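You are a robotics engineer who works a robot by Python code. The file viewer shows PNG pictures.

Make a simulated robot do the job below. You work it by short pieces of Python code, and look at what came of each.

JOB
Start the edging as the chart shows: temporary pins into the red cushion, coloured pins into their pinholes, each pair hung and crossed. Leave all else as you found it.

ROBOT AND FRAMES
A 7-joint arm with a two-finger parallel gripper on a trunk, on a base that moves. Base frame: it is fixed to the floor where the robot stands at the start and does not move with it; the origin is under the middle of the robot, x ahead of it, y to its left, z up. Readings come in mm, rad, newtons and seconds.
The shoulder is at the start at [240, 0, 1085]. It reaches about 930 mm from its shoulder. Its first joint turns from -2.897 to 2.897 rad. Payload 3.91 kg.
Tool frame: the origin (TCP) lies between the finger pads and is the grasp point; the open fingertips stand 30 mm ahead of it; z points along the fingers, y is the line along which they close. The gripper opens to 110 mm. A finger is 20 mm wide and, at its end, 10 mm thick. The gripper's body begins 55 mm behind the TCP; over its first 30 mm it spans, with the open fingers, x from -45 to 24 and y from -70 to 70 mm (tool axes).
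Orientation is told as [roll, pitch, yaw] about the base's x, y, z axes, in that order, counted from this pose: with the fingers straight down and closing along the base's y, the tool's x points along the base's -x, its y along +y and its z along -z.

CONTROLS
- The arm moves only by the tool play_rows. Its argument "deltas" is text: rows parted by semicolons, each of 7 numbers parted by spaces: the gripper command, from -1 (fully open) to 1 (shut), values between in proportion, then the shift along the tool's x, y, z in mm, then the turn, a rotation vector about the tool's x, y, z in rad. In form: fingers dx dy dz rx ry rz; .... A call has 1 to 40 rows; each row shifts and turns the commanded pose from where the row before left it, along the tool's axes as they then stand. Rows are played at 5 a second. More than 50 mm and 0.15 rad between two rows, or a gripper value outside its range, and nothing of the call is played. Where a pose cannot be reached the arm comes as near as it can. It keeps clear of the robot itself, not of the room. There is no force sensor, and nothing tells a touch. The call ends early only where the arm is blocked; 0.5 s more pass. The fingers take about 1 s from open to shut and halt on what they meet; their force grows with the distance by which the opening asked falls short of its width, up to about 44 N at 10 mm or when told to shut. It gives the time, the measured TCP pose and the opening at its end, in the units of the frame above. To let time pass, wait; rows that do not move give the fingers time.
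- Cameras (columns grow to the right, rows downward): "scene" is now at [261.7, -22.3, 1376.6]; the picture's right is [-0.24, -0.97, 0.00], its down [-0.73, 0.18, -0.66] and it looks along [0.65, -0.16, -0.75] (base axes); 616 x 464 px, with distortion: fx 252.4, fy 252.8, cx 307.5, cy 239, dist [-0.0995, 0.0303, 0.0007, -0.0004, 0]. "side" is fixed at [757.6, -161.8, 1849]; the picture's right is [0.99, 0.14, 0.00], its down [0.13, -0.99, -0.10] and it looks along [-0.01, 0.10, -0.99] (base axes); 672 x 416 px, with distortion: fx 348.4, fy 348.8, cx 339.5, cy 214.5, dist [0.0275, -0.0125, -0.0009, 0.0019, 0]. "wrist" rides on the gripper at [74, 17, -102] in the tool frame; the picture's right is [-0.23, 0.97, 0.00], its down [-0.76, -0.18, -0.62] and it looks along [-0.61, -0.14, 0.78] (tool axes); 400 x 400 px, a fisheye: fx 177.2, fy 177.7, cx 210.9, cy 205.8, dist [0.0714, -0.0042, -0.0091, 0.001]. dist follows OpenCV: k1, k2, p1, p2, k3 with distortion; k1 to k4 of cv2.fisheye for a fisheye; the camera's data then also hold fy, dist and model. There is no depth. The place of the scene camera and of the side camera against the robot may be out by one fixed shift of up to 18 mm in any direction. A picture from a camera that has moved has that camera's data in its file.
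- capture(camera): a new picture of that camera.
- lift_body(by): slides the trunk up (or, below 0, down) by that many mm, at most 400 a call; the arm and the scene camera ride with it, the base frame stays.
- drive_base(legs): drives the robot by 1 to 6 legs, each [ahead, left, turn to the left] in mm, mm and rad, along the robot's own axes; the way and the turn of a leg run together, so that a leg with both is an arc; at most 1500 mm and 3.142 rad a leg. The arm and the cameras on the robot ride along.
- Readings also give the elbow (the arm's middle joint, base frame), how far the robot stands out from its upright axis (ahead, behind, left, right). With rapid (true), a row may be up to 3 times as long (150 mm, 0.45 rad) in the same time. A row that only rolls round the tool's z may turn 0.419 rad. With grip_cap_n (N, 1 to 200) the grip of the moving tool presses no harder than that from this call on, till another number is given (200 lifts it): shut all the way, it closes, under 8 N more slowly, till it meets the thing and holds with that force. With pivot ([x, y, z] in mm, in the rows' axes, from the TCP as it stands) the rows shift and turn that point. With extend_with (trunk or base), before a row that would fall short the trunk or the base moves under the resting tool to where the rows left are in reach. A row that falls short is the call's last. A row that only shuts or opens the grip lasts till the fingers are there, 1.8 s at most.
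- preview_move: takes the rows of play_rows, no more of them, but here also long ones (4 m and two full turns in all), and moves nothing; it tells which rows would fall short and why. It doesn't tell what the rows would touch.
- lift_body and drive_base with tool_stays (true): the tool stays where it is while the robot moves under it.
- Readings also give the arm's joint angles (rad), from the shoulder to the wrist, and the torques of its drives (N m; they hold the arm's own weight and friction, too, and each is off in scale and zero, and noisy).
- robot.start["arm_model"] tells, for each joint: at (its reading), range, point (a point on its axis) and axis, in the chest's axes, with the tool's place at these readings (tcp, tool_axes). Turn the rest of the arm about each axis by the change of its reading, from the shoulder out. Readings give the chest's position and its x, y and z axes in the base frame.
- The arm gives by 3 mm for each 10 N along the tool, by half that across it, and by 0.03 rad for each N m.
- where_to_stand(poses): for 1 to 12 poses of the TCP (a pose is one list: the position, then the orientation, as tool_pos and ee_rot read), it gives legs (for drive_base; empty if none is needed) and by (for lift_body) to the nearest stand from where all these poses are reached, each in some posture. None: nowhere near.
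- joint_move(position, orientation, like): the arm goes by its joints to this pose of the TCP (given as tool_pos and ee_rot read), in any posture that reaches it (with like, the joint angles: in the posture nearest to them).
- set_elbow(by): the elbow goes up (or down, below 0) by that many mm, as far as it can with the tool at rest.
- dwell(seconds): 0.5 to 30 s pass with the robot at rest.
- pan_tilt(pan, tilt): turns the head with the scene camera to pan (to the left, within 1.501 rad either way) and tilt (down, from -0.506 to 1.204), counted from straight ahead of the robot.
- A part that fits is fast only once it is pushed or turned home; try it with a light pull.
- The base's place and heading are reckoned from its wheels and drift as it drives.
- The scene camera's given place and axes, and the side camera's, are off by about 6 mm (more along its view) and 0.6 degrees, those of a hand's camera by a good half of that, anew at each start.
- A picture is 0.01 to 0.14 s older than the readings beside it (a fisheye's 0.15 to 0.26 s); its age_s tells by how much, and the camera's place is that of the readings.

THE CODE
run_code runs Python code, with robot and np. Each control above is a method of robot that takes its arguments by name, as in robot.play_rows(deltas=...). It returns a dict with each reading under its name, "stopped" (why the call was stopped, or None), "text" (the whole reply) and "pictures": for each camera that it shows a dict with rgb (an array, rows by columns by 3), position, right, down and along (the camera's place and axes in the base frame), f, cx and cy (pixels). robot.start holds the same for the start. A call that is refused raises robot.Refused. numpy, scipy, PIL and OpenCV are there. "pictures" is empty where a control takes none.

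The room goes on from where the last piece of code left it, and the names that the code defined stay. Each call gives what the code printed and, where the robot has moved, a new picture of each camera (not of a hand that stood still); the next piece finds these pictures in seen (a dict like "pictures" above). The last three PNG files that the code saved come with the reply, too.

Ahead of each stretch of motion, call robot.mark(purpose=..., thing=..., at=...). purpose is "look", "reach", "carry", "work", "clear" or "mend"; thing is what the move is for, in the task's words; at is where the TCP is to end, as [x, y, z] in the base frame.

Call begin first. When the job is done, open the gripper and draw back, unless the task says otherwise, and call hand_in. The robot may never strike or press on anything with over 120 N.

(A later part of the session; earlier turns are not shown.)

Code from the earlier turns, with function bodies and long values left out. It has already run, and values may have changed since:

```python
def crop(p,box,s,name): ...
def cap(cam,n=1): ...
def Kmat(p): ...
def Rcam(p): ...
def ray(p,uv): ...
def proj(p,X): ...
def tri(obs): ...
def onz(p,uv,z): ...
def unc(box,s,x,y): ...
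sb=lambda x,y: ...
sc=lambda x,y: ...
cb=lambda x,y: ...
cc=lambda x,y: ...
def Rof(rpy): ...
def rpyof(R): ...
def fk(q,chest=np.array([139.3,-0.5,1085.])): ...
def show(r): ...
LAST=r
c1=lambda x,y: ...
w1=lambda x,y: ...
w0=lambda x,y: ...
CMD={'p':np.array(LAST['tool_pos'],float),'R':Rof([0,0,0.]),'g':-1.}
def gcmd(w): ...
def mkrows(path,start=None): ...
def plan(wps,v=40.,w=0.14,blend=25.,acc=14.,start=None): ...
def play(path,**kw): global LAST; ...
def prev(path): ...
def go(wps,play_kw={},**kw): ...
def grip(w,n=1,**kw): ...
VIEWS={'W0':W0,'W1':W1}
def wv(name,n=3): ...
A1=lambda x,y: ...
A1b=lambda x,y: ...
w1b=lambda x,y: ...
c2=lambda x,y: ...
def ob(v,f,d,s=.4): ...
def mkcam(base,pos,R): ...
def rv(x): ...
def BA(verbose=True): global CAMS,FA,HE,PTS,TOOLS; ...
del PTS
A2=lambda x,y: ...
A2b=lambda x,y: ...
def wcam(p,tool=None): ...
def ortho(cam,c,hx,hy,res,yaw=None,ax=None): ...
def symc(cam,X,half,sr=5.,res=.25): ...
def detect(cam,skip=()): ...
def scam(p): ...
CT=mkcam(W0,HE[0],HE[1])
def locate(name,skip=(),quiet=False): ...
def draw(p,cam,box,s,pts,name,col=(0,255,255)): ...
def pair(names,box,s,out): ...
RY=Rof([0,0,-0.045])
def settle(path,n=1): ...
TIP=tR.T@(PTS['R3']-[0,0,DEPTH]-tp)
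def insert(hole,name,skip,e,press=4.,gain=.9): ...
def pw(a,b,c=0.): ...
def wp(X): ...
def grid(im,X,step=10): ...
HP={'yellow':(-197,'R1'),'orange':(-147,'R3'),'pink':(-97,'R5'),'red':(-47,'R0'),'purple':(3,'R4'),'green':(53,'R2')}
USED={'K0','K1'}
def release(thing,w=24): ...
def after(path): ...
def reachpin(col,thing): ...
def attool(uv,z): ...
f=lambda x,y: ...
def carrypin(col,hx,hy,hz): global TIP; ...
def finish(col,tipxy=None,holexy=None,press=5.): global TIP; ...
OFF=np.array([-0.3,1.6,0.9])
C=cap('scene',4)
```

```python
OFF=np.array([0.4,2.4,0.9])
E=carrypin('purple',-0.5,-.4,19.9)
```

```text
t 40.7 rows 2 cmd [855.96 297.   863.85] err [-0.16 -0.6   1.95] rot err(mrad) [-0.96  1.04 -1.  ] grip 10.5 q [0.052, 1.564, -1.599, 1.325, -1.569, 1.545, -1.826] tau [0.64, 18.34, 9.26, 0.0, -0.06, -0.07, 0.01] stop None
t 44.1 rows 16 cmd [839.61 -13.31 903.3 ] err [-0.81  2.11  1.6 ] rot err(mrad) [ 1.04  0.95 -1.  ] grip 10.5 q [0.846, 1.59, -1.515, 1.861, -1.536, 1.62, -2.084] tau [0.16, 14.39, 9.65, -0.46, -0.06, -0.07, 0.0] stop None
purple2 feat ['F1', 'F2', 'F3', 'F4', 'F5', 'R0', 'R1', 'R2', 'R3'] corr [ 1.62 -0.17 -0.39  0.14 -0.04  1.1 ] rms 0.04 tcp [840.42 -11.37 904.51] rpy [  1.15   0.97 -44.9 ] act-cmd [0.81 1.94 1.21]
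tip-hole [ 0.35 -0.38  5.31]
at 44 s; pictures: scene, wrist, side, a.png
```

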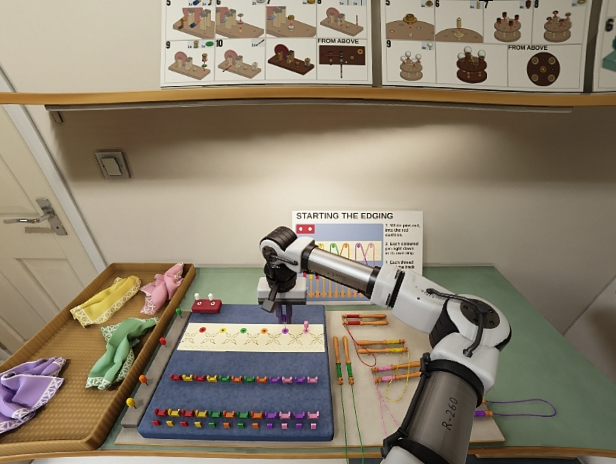

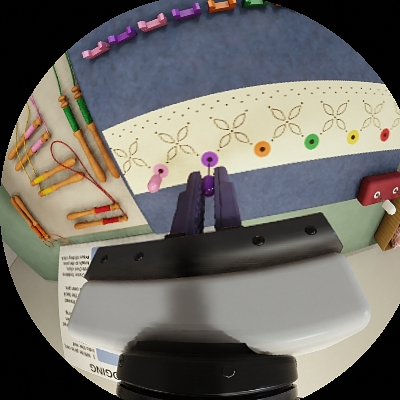

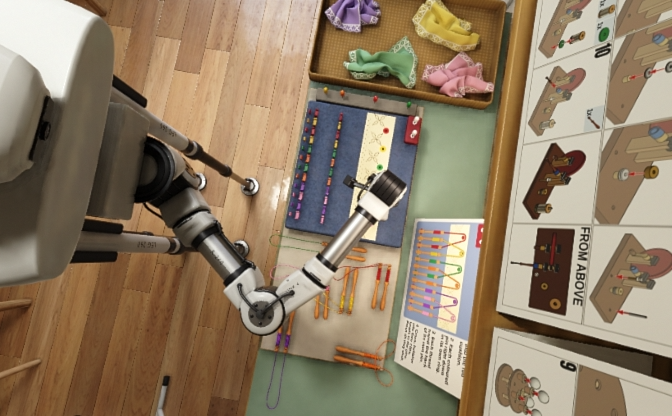

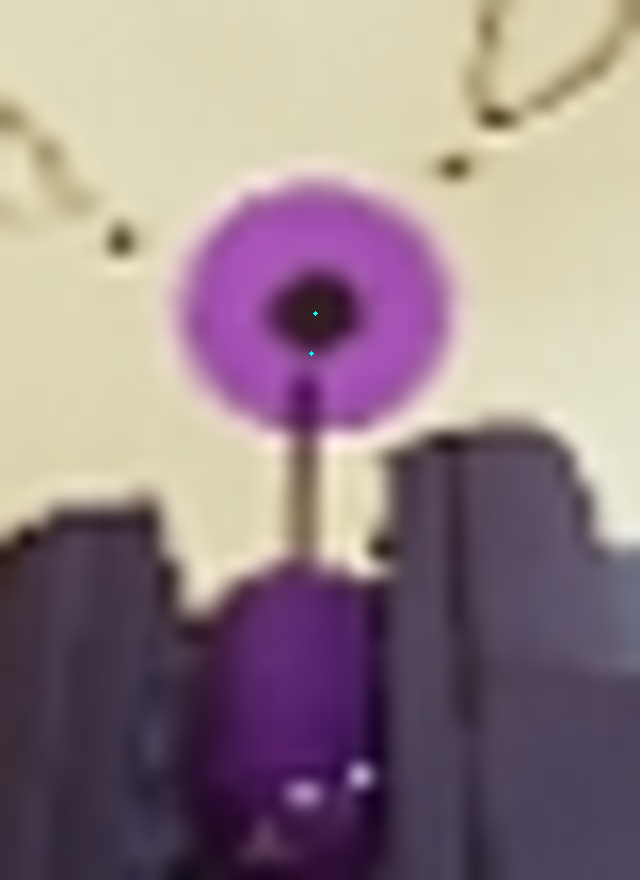

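```python
finish('purple',(305,368),(315,312))
```

```text
TIP [-0.88 -0.99 65.2 ] [-1.26 -0.99 64.7 ]
e [ 0.77 -0.92  5.3 ]
t 45.8 rows 8 cmd [838.92 -12.48 875.4 ] err [-0.62  2.08  5.  ] rot err(mrad) [-0. -0. -0.] grip 10.5 q [0.848, 1.56, -1.557, 1.866, -1.574, 1.587, -2.08] tau [0.17, 12.75, 7.58, -0.11, -0.09, 0.04, 0.01] stop None
purple2i feat ['F2', 'F3', 'F4', 'F5', 'R1', 'R2', 'R3'] corr [ 1.14 -0.01 -0.34  0.34  0.13 -0.24] rms 0.05 tcp [839.44 -10.41 880.06] rpy [  0.34   0.14 -45.24] act-cmd [0.52 2.07 4.66]
tip-hole [ -0.23  -0.03 -19.14]
at 46 s; pictures: scene, wrist, side, a.png
```

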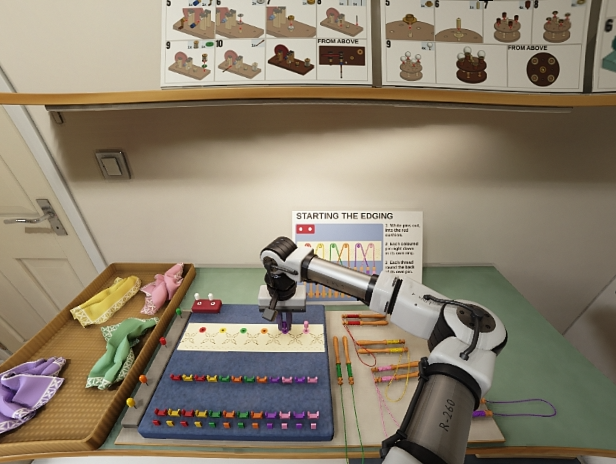

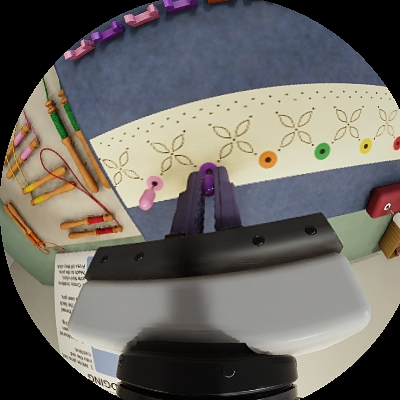

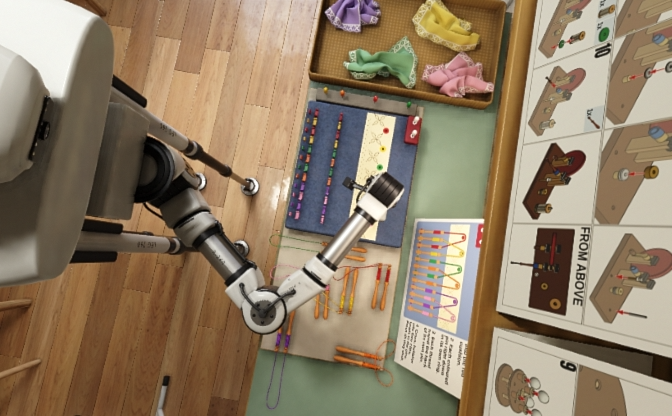

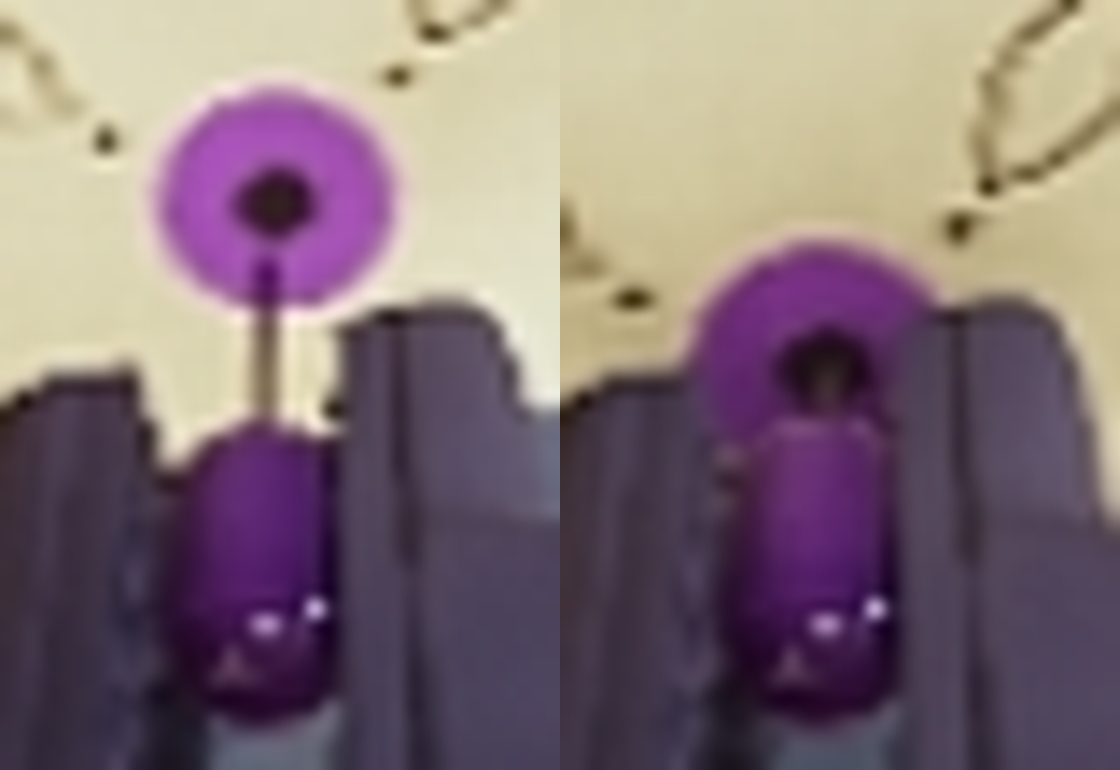

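```python
OFF=np.array([-0.9,1.5,0.9])
reachpin('orange','purple pin in its ring')
```

```text
t 46.6 rows 3 cmd [838.92 -12.48 879.4 ] err [-1.42  0.98  2.3 ] rot err(mrad) [-0. -0. -0.] grip 23.9 q [0.848, 1.562, -1.555, 1.868, -1.573, 1.588, -2.08] tau [-0.07, 14.76, 9.81, -0.1, 0.01, 0.02, -0.02] stop None
t 49.8 rows 16 cmd [706.68 303.06 863.85] err [-0.98  0.84  1.05] rot err(mrad) [-1.    0.04 -0.  ] grip 23.9 q [0.112, 1.571, -1.602, 1.813, -1.578, 1.539, -1.396] tau [-0.64, 14.44, 9.71, -0.58, -0.12, -0.12, 0.03] stop None
no features
orange1 feat [] corr [0. 0. 0. 0. 0. 0.] rms None tcp [705.7 303.9 864.9] rpy [ -1.   0. -45.] act-cmd [-0.98  0.84  1.05]
head in tool [-0.05  0.68 19.85]
at 50 s; pictures: scene, wrist, side, a.png
```

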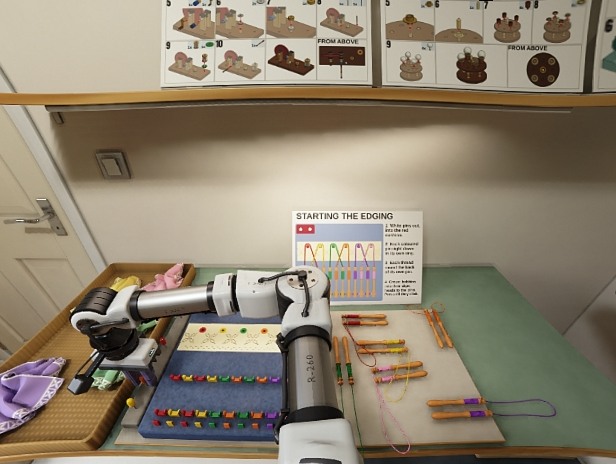

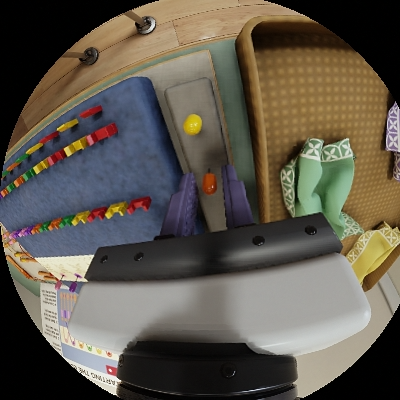

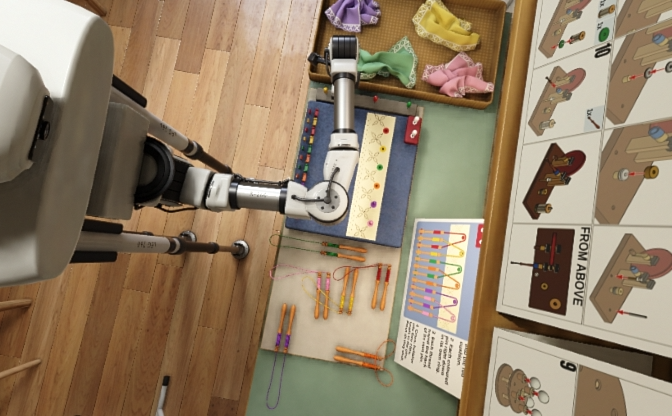

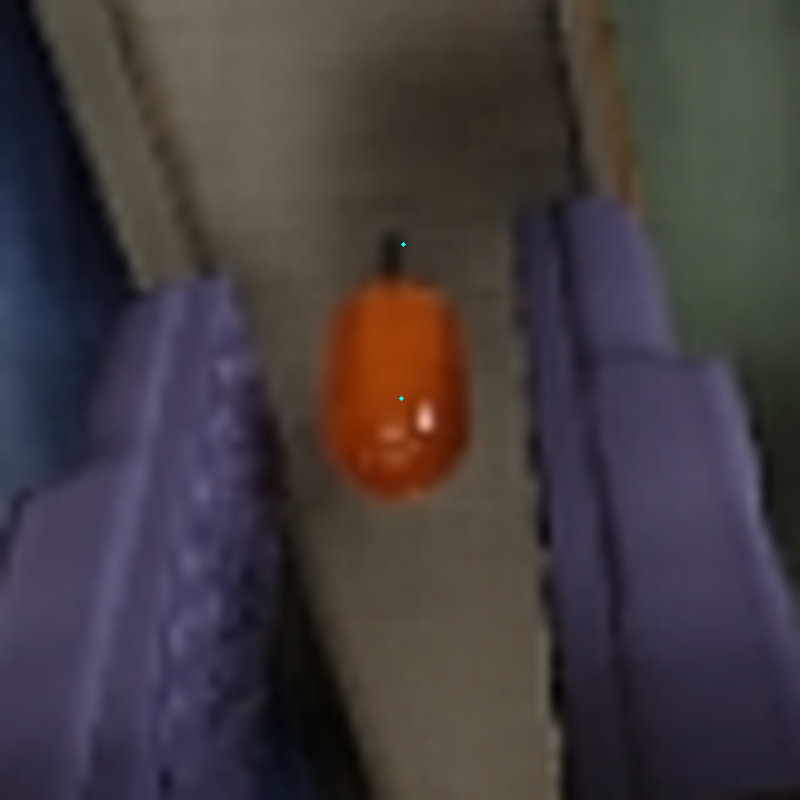

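```python
OFF=np.array([0.6,1.6,0.9])
E=carrypin('orange',0.2,.3,19.85)
```

```text
t 51.4 rows 2 cmd [706.71 303.66 863.85] err [-1.11  1.94  2.15] rot err(mrad) [-1.    0.04  1.  ] grip 10.8 q [0.108, 1.571, -1.604, 1.81, -1.578, 1.539, -1.396] tau [-0.31, 15.25, 9.89, -0.34, -0.01, -0.09, -0.03] stop None
t 54.8 rows 16 cmd [842.3   43.45 903.07] err [-1.7  -0.15  0.33] rot err(mrad) [0.09 2.   1.  ] grip 10.6 q [0.717, 1.578, -1.525, 1.827, -1.552, 1.614, -1.99] tau [0.34, 14.38, 9.78, -0.22, -0.1, -0.08, -0.03] stop None
orange2 feat ['F0', 'F1', 'F2', 'F3', 'F4', 'F5', 'R0', 'R1', 'R2'] corr [ 1.46  0.95  1.16  0.5  -0.13 -0.61] rms 0.05 tcp [842.06  44.25 904.56] rpy [  0.51   1.9  -44.61] act-cmd [-0.24  0.8   1.5 ]
tip-hole [-0.96 -0.76  5.6 ]
at 55 s; pictures: scene, wrist, side, a.png
```

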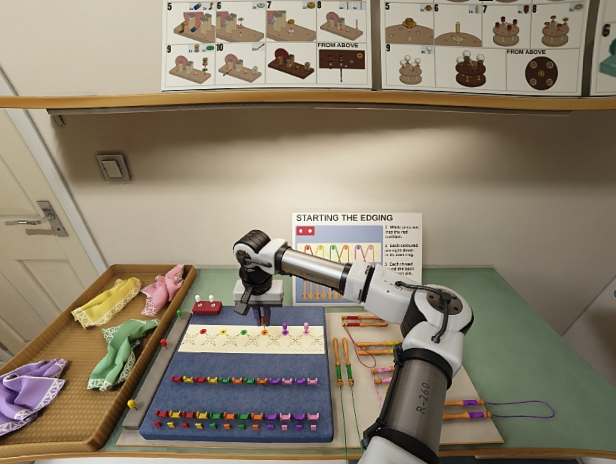

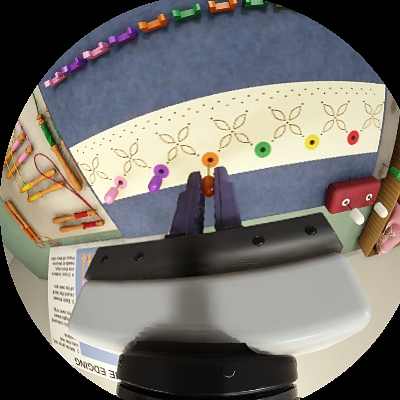

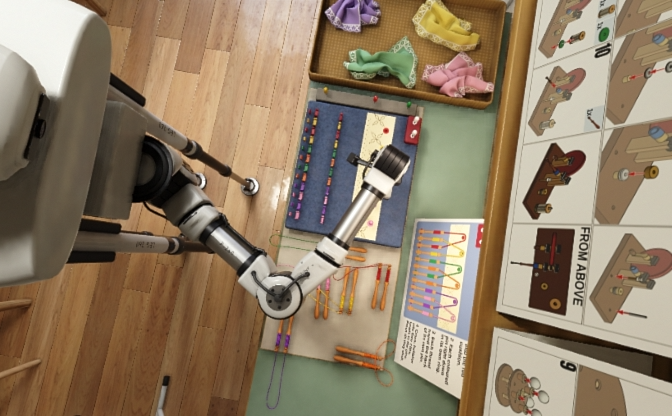

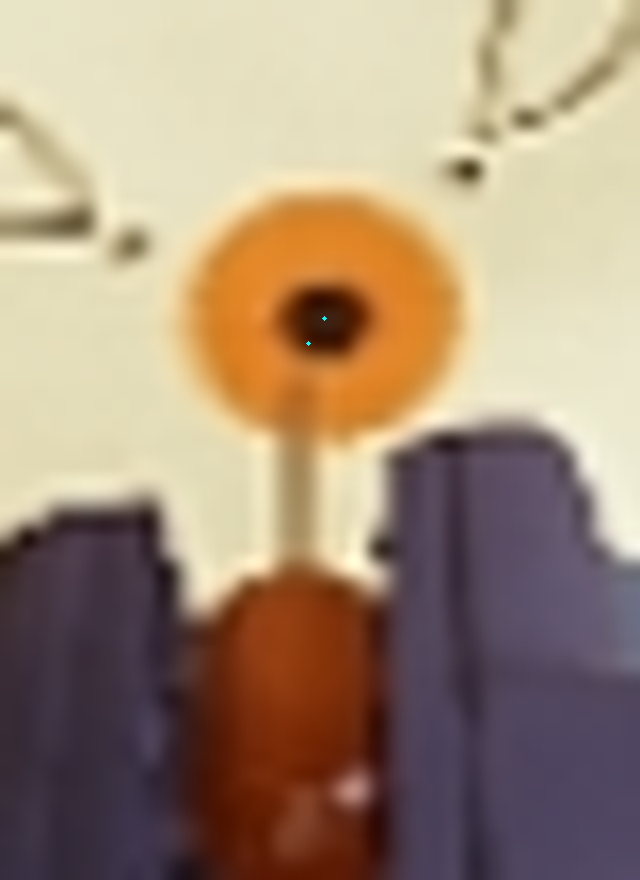

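```python
print(LAST['chest position'])
finish('orange',(299,374),(324,319),press=6)
```

```text
[254.3, -52.3, 1090.2]
TIP [-0.68 -1.45 65.15] [-1.56 -1.45 64.65]
e [-0.19 -1.78  5.6 ]
t 56.5 rows 8 cmd [842.46  45.05 874.17] err [-2.46  0.45  6.63] rot err(mrad) [-3.09 -1.87  1.  ] grip 10.6 q [0.712, 1.546, -1.555, 1.826, -1.592, 1.595, -1.984] tau [-1.46, 11.06, 5.31, 0.19, -0.04, -0.8, 0.02] stop None
orange2i feat ['F1', 'F2', 'F3', 'F4', 'F5', 'R0', 'R1', 'R2'] corr [ 1.56  0.55 -0.32  1.2  -0.05 -0.98] rms 0.05 tcp [841.56  46.05 880.48] rpy [ -1.8   -1.99 -44.98] act-cmd [-0.9   1.    6.31]
tip-hole [ -0.38  -0.16 -18.48]
at 57 s; pictures: scene, wrist, side, a.png
```

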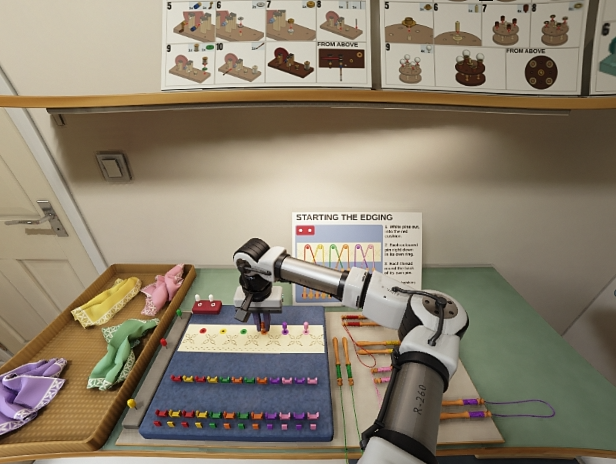

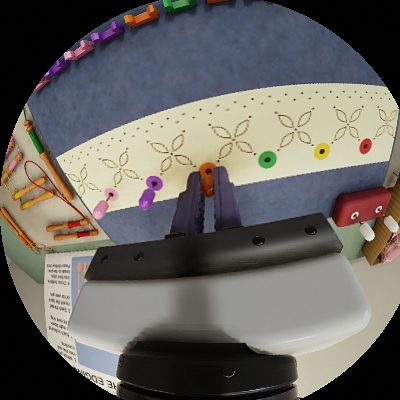

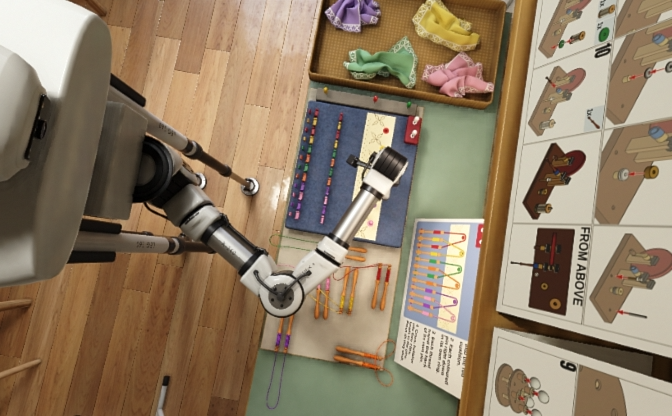

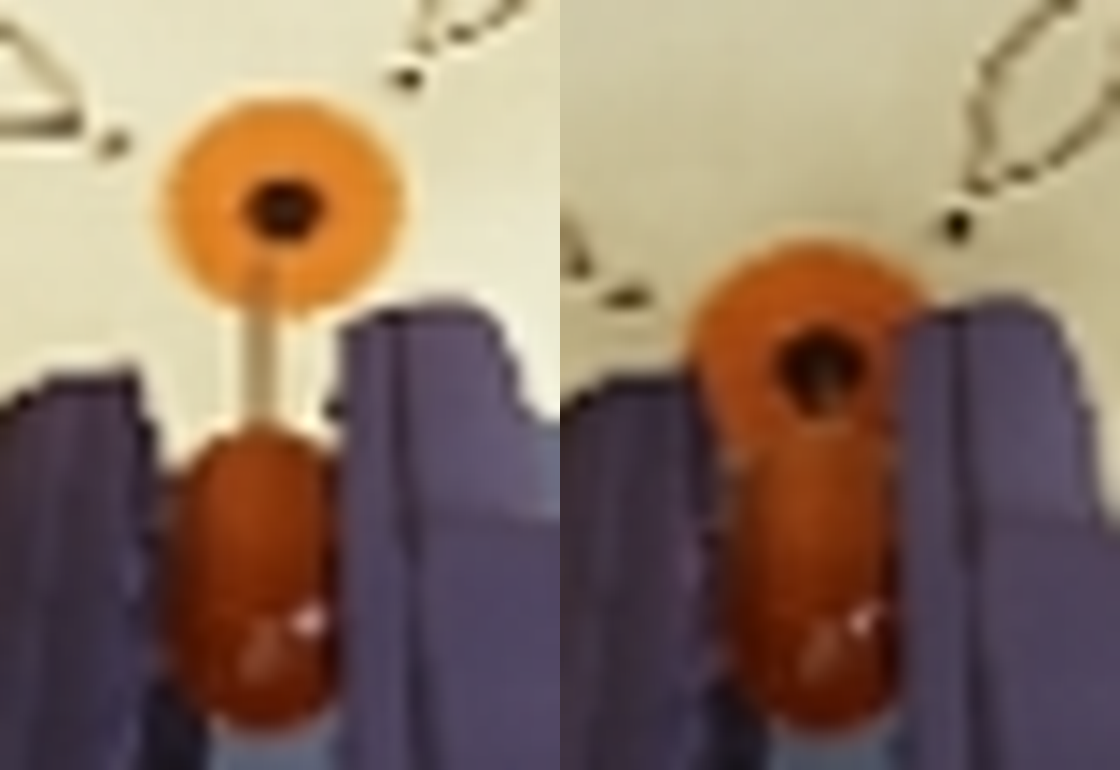

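```python
OFF=np.array([-1.0,1.2,0.9])
reachpin('green','orange pin in its ring')
```

```text
t 57.4 rows 3 cmd [842.47  45.05 878.17] err [-1.87  1.55  0.23] rot err(mrad) [-3.09 -1.87  1.  ] grip 23.8 q [0.712, 1.545, -1.557, 1.827, -1.593, 1.593, -1.983] tau [0.53, 14.88, 9.84, 0.11, -0.12, -0.11, 0.01] stop None
t 60.2 rows 14 cmd [906.63 295.54 863.85] err [-1.53 -1.04 -1.55] rot err(mrad) [-3.    0.13  1.  ] grip 23.8 q [-0.017, 1.55, -1.59, 1.094, -1.583, 1.546, -1.986] tau [0.14, 20.21, 8.49, 0.03, -0.12, -0.09, -0.02] stop None
green1 feat ['F0', 'F1', 'F2', 'R0', 'R1', 'R2'] corr [-0.2   1.5   2.7  -2.02  0.92 -0.75] rms 0.05 tcp [904.9 296.  865. ] rpy [ -5.06   0.83 -44.75] act-cmd [-1.73  0.46  1.15]
head in tool [-0.71  0.87 19.94]
at 60 s; pictures: scene, wrist, side, a.png
```

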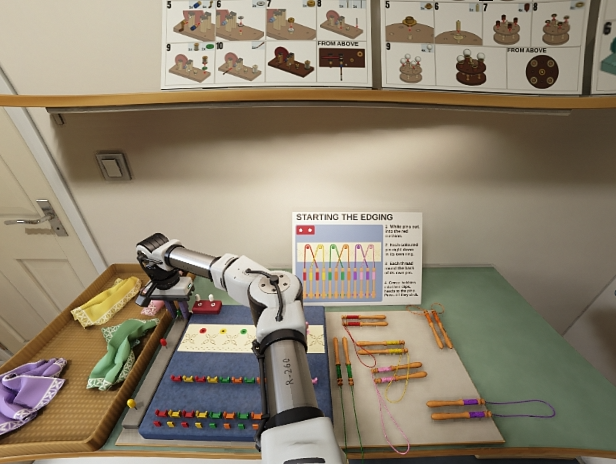

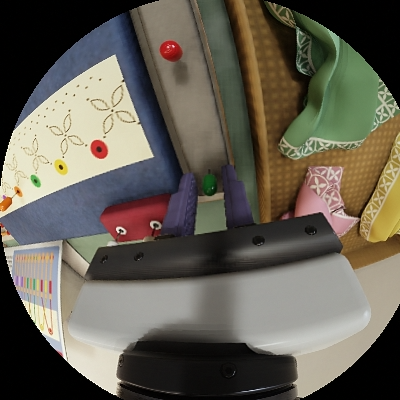

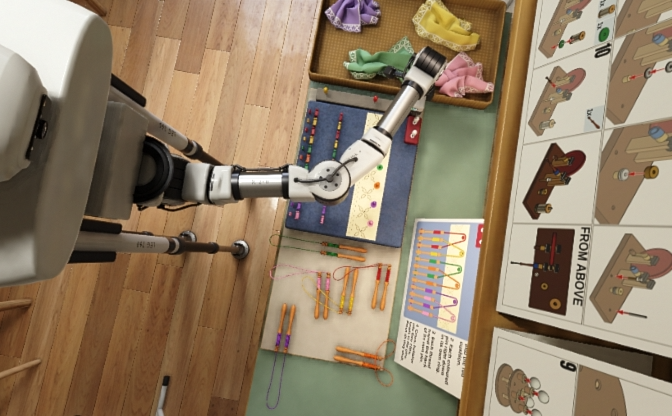

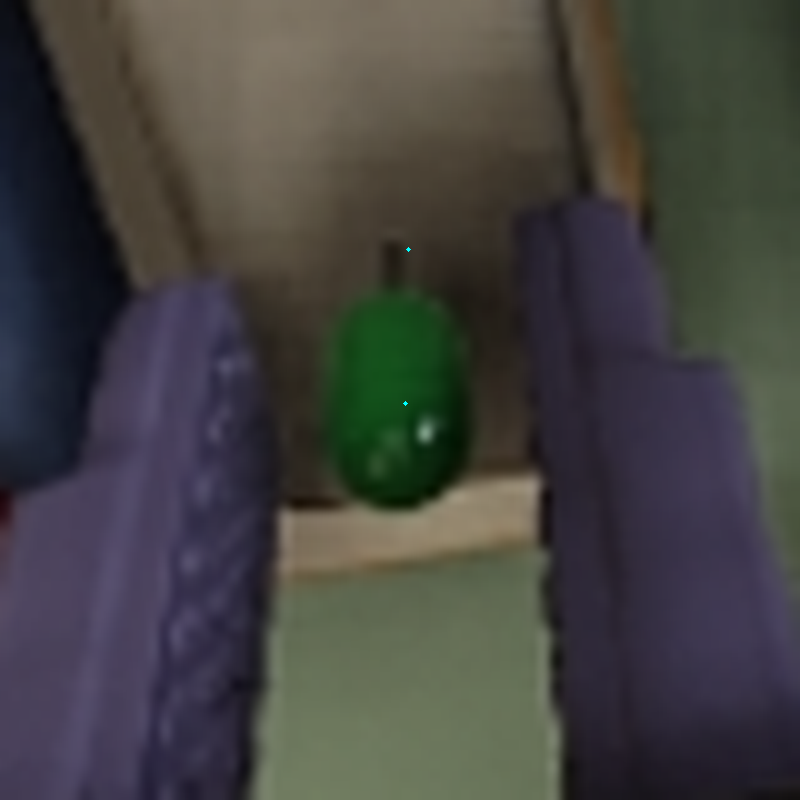

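```python
OFF=np.array([-0.4,0.4,0.9])
E=carrypin('green',-1.0,.3,19.7)
```

```text
t 61.8 rows 2 cmd [906.65 296.14 863.85] err [-1.95  1.46 -1.15] rot err(mrad) [-2.95  1.13 -2.  ] grip 10.7 q [-0.019, 1.55, -1.59, 1.094, -1.581, 1.548, -1.983] tau [-2.05, 19.88, 9.14, -0.17, 0.15, -0.58, -0.02] stop None
t 64.6 rows 13 cmd [844.37 100.64 903.12] err [-0.87 -0.24  2.78] rot err(mrad) [ 3.04  0.86 -3.  ] grip 10.8 q [0.578, 1.576, -1.515, 1.765, -1.555, 1.623, -1.909] tau [0.03, 14.88, 9.73, -0.28, -0.08, -0.05, -0.04] stop None
green2 feat ['F0', 'F1', 'F2', 'F3', 'F4', 'F5', 'R0', 'R1'] corr [ 0.48  1.    0.51 -0.51 -0.05  1.44] rms 0.03 tcp [843.98 101.4  906.41] rpy [  2.49   0.93 -46.57] act-cmd [-0.39  0.76  3.29]
tip-hole [-0.04  0.52  7.39]
at 65 s; pictures: scene, wrist, side, a.png
```

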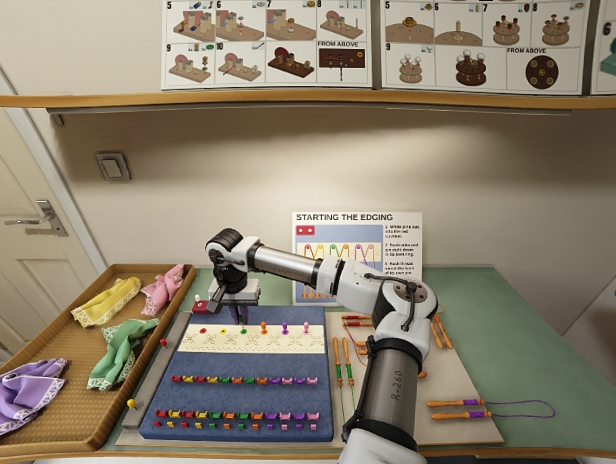

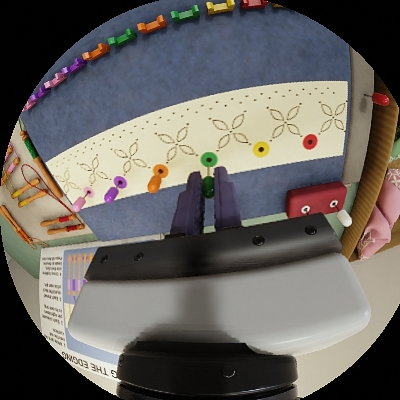

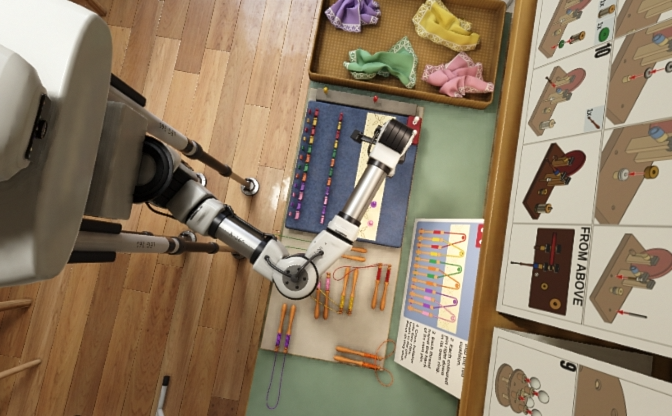

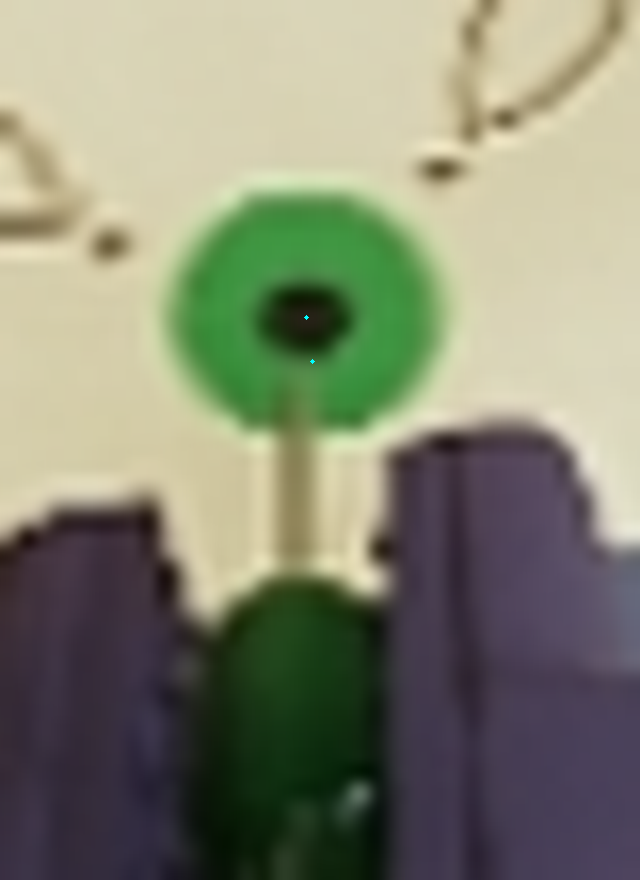

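```python
finish('green',(296,377),(305,318),press=7)
```

```text
TIP [-1.33 -1.67 65.  ] [-1.65 -1.67 64.5 ]
e [ 0.16 -0.64  7.39]
t 66.3 rows 8 cmd [844.23 101.22 873.22] err [-1.03  0.48  5.98] rot err(mrad) [-3.23 -4.86 -3.01] grip 10.8 q [0.574, 1.546, -1.559, 1.765, -1.599, 1.59, -1.906] tau [-1.71, 10.78, 5.68, 1.36, 0.84, -0.71, 0.03] stop None
green2i feat ['F0', 'F1', 'F2', 'F3', 'F4', 'F5', 'R0', 'R1'] corr [ 0.7   0.56  0.14 -0.8   0.09  0.87] rms 0.02 tcp [843.9  102.26 879.34] rpy [ -3.81  -4.95 -47.13] act-cmd [-0.33  1.04  6.12]
tip-hole [  0.51  -0.28 -19.66]
at 66 s; pictures: scene, wrist, side, a.png
```

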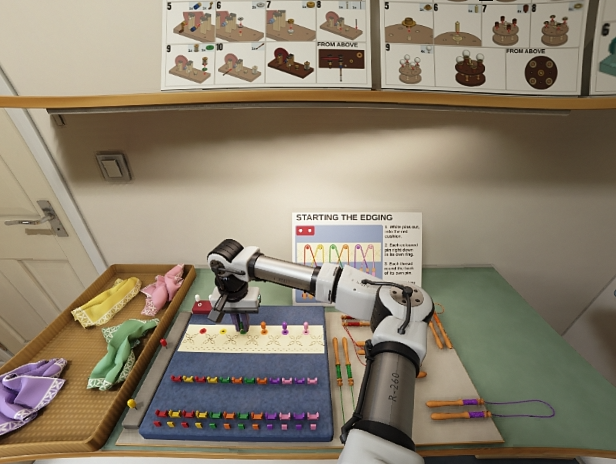

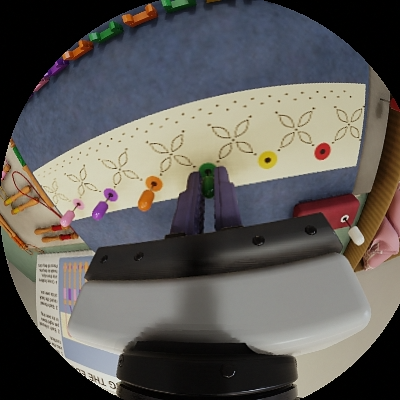

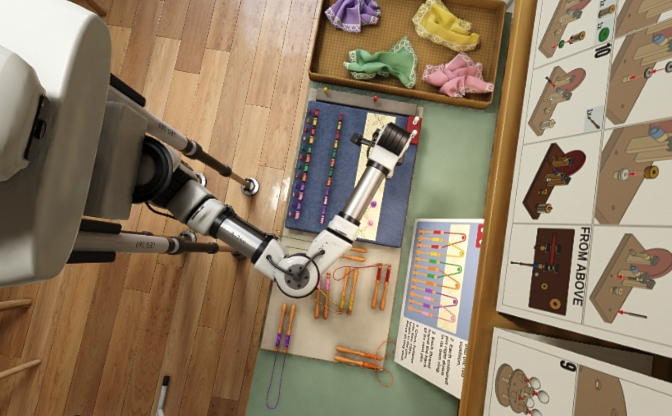

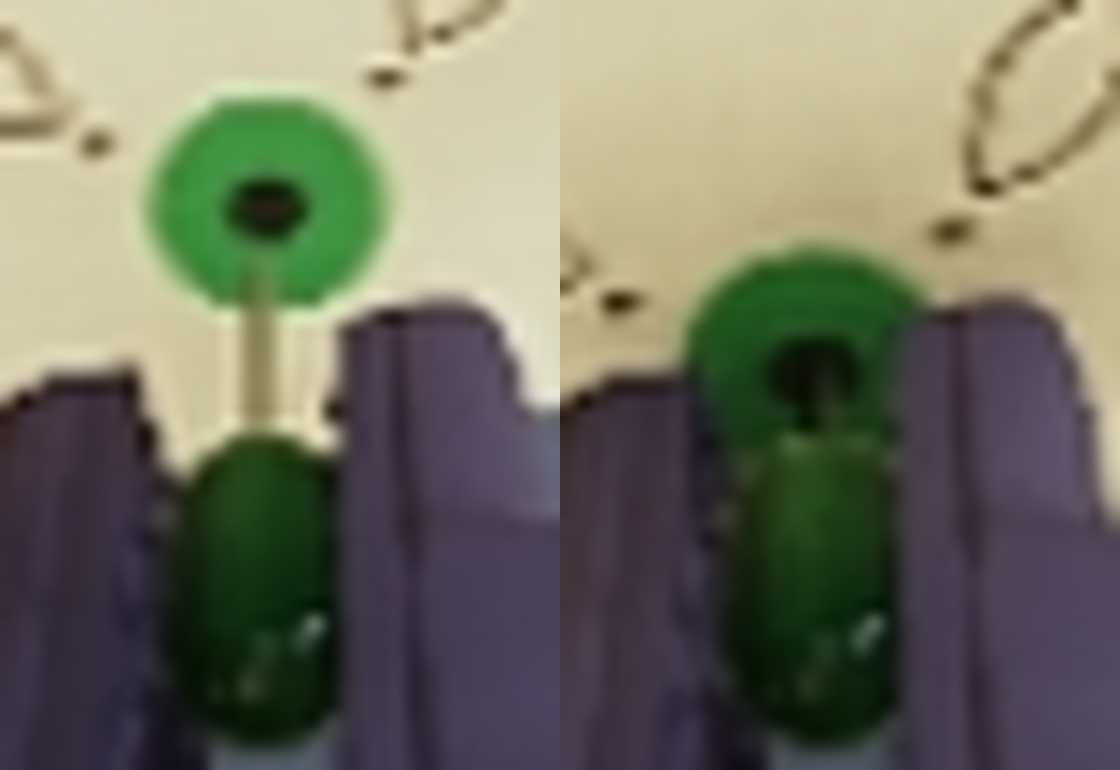

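```python
OFF=np.array([-0.9,1.0,1.2])
reachpin('yellow','green pin in its ring')
```

```text
t 67.2 rows 3 cmd [844.23 101.22 877.22] err [-0.63  1.58  1.88] rot err(mrad) [-6.86  3.31 -0.99] grip 23.7 q [0.571, 1.545, -1.56, 1.759, -1.592, 1.592, -1.908] tau [0.1, 15.44, 9.93, 0.07, 0.06, 0.04, 0.02] stop None
t 70.1 rows 14 cmd [656.72 305.52 863.55] err [ 0.88  0.68 -0.55] rot err(mrad) [-6.86  3.31 -0.99] grip 23.7 q [0.091, 1.553, -1.604, 1.923, -1.593, 1.55, -1.262] tau [-0.06, 13.77, 9.56, 0.19, -0.08, -0.09, 0.02] stop None
no features
yellow1 feat [] corr [0. 0. 0. 0. 0. 0.] rms None tcp [657.6 306.2 863. ] rpy [ -7.   3. -46.] act-cmd [ 0.88  0.68 -0.55]
head in tool [ 1.74  0.36 17.95]
at 70 s; pictures: scene, wrist, side, a.png
```

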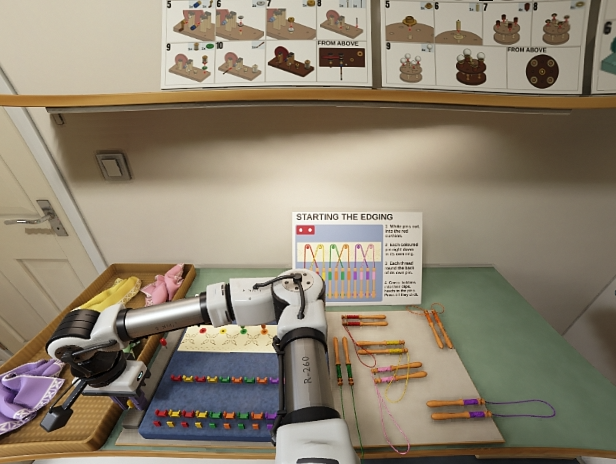

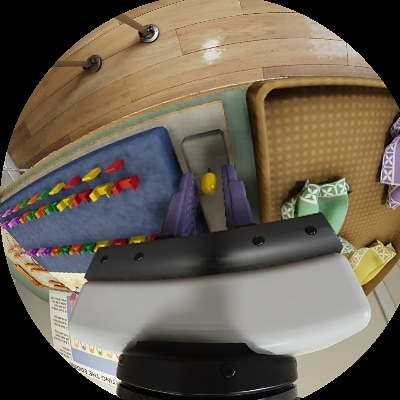

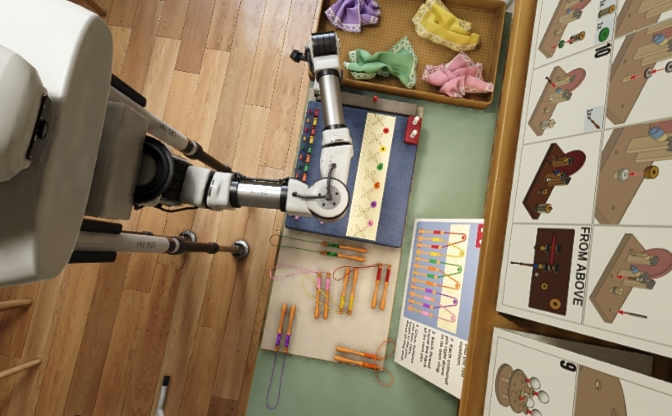

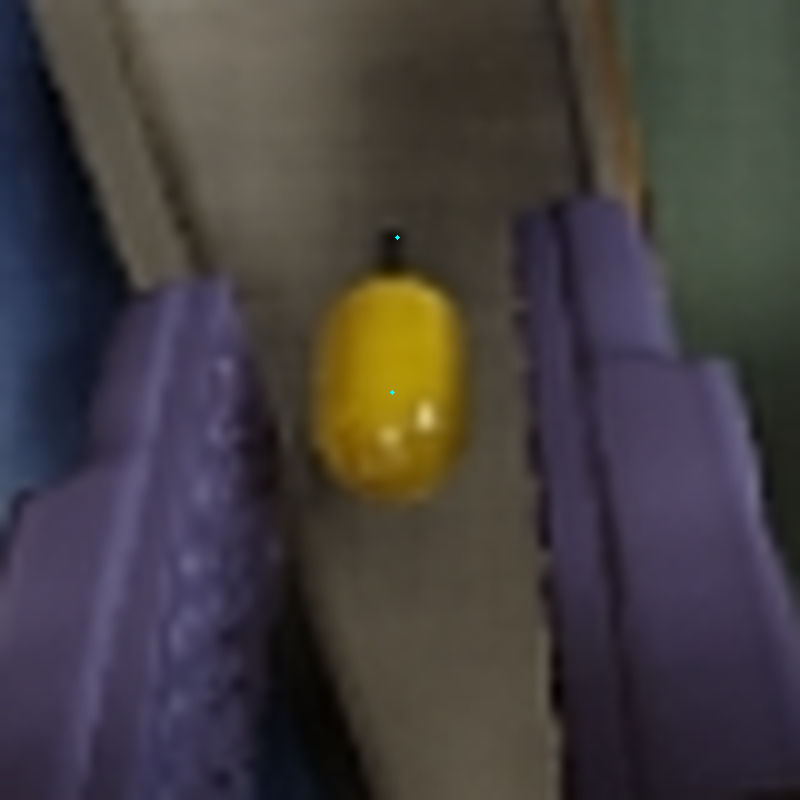

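```python
OFF=np.array([-0.6,1.6,1.4])
E=carrypin('yellow',0.4,0.0,19.2)
```

```text
t 71.6 rows 2 cmd [656.73 305.82 863.55] err [-0.23  1.08  0.35] rot err(mrad) [-6.86  3.31 -0.99] grip 10.9 q [0.087, 1.555, -1.602, 1.92, -1.592, 1.552, -1.264] tau [-0.15, 14.27, 9.65, -0.14, 0.0, -0.06, -0.02] stop None
t 74.6 rows 14 cmd [848.12 155.37 902.18] err [-2.42  2.23  0.62] rot err(mrad) [-6.86  3.31 -0.99] grip 10.9 q [0.431, 1.587, -1.527, 1.674, -1.548, 1.62, -1.854] tau [0.33, 15.66, 9.8, -0.49, -0.1, -0.11, -0.02] stop None
yellow2 feat ['F0', 'F1', 'F2', 'F3', 'F4', 'F5', 'R0'] corr [-0.07  0.02  0.8   1.17 -0.05 -0.87] rms 0.02 tcp [845.63 157.62 903.6 ] rpy [ -5.82   3.   -46.86] act-cmd [-2.5   2.25  1.42]
tip-hole [-2.11  0.28  5.03]
at 75 s; pictures: scene, wrist, side, a.png
```

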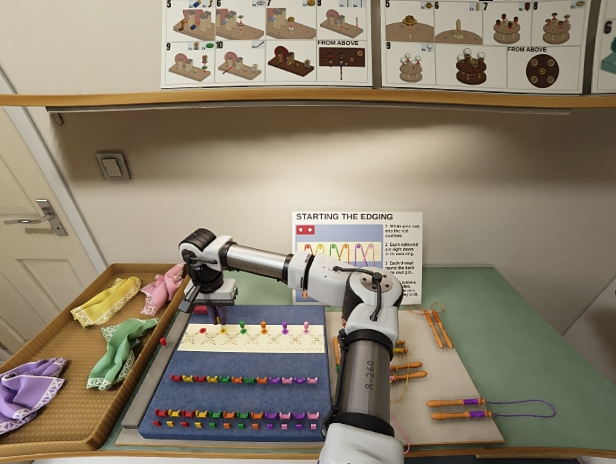

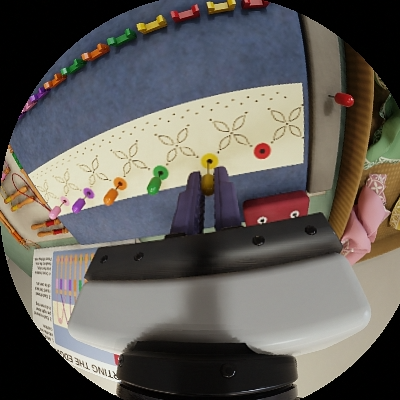

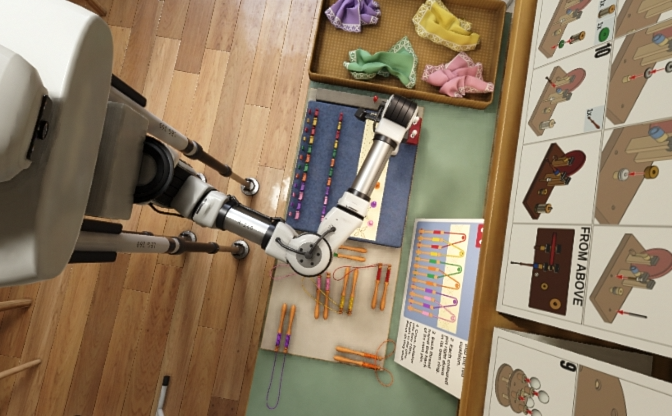

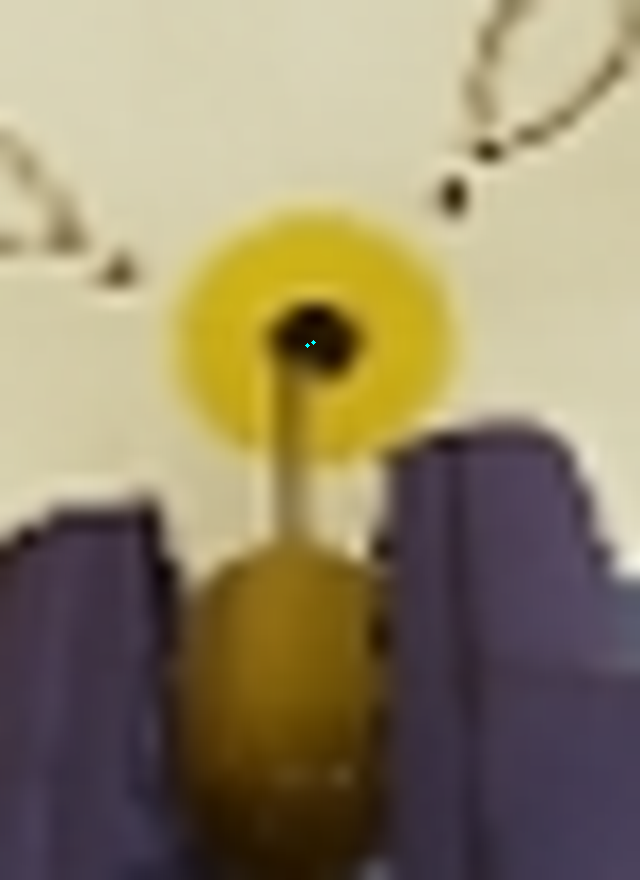

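```python
finish('yellow',(290,348),(314,341),press=6)
```

```text
TIP [ 0.52 -1.51 64.5 ] [ 0.63 -1.51 64.  ]
e [-2.2  -0.85  5.03]
t 76.4 rows 8 cmd [850.1  156.14 873.77] err [-3.5   0.66  5.83] rot err(mrad) [-7.67  7.36 -1.97] grip 10.9 q [0.426, 1.553, -1.559, 1.66, -1.583, 1.595, -1.862] tau [-0.91, 13.04, 7.15, -0.45, -0.55, -0.94, 0.01] stop None
yellow2i feat ['F0', 'F1', 'F2', 'F3', 'F4', 'F5', 'R0'] corr [ 1.59  1.18 -0.47  1.31 -0.41  0.69] rms 0.03 tcp [848.19 157.98 879.13] rpy [ -6.67   6.65 -46.31] act-cmd [-1.91  1.84  5.36]
tip-hole [  0.05  -0.46 -19.44]
at 76 s; pictures: scene, wrist, side, a.png
```

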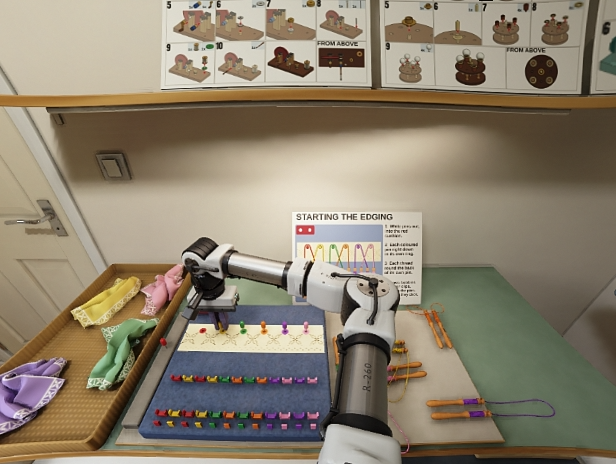

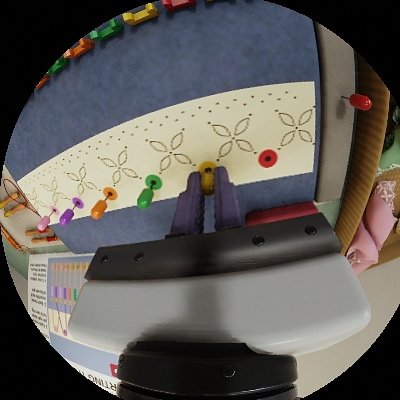

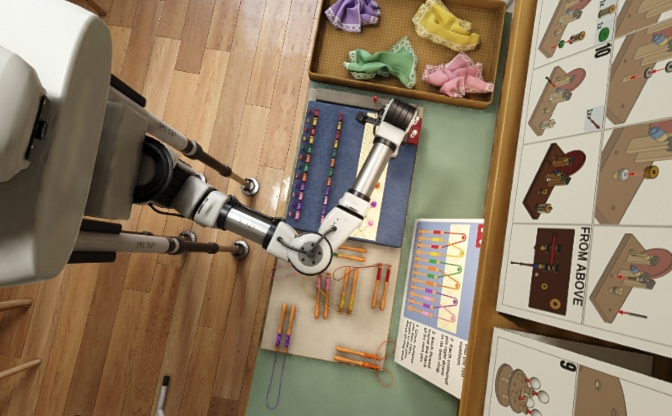

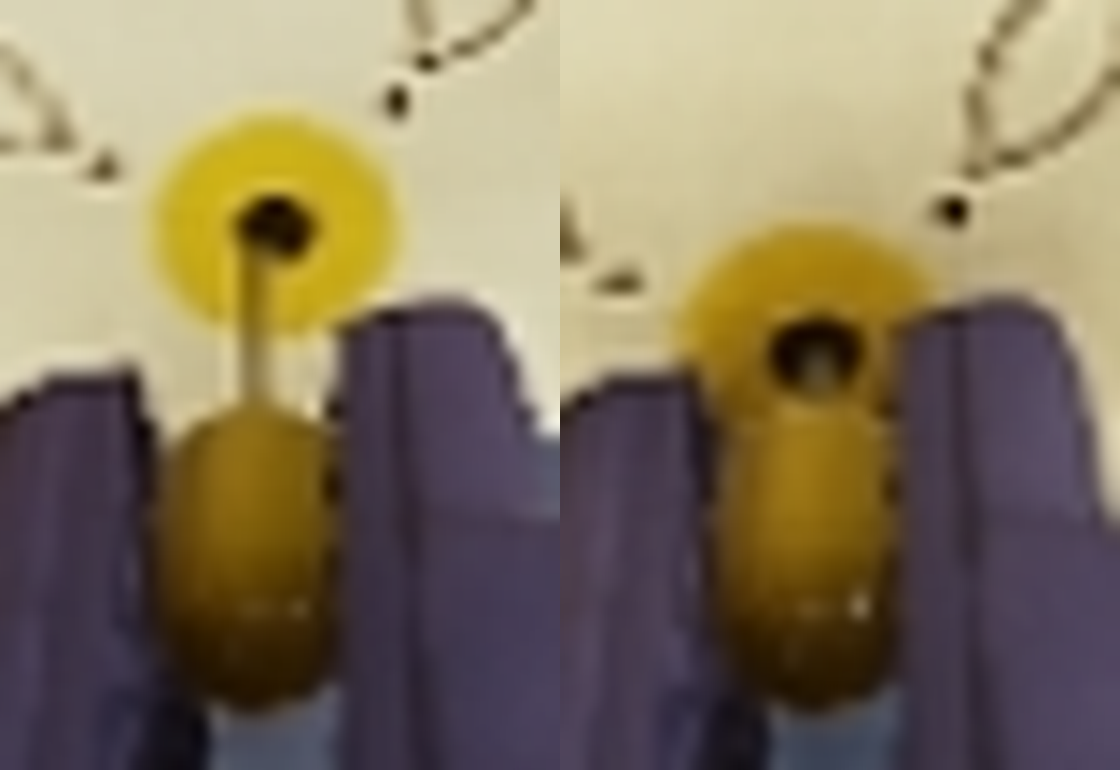

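```python
OFF=np.array([-1.0,1.2,1.0])
reachpin('red','yellow pin in its ring')
```

```text
t 77.4 rows 3 cmd [850.1  156.14 877.77] err [-2.2   1.86  1.43] rot err(mrad) [-1.91  2.09 -3.  ] grip 23.7 q [0.428, 1.553, -1.557, 1.667, -1.587, 1.59, -1.857] tau [0.34, 16.2, 9.85, 0.05, -0.01, 0.0, 0.0] stop None
t 79.7 rows 11 cmd [806.7  299.45 863.75] err [-2.9   1.25  1.75] rot err(mrad) [-1.96  1.09 -0.  ] grip 23.7 q [0.091, 1.552, -1.581, 1.515, -1.588, 1.562, -1.672] tau [0.68, 16.63, 9.45, 0.08, -0.14, -0.09, 0.03] stop None
red1 feat ['F1', 'F2', 'F3', 'F4', 'R0'] corr [ 0.07  0.33  0.64 -0.2   0.07 -0.62] rms 0.04 tcp [803.87 301.03 866.14] rpy [ -2.2    1.06 -45.62] act-cmd [-2.83  1.58  2.39]
head in tool [-1.87 -0.25 21.09]
at 80 s; pictures: scene, wrist, side, a.png
```

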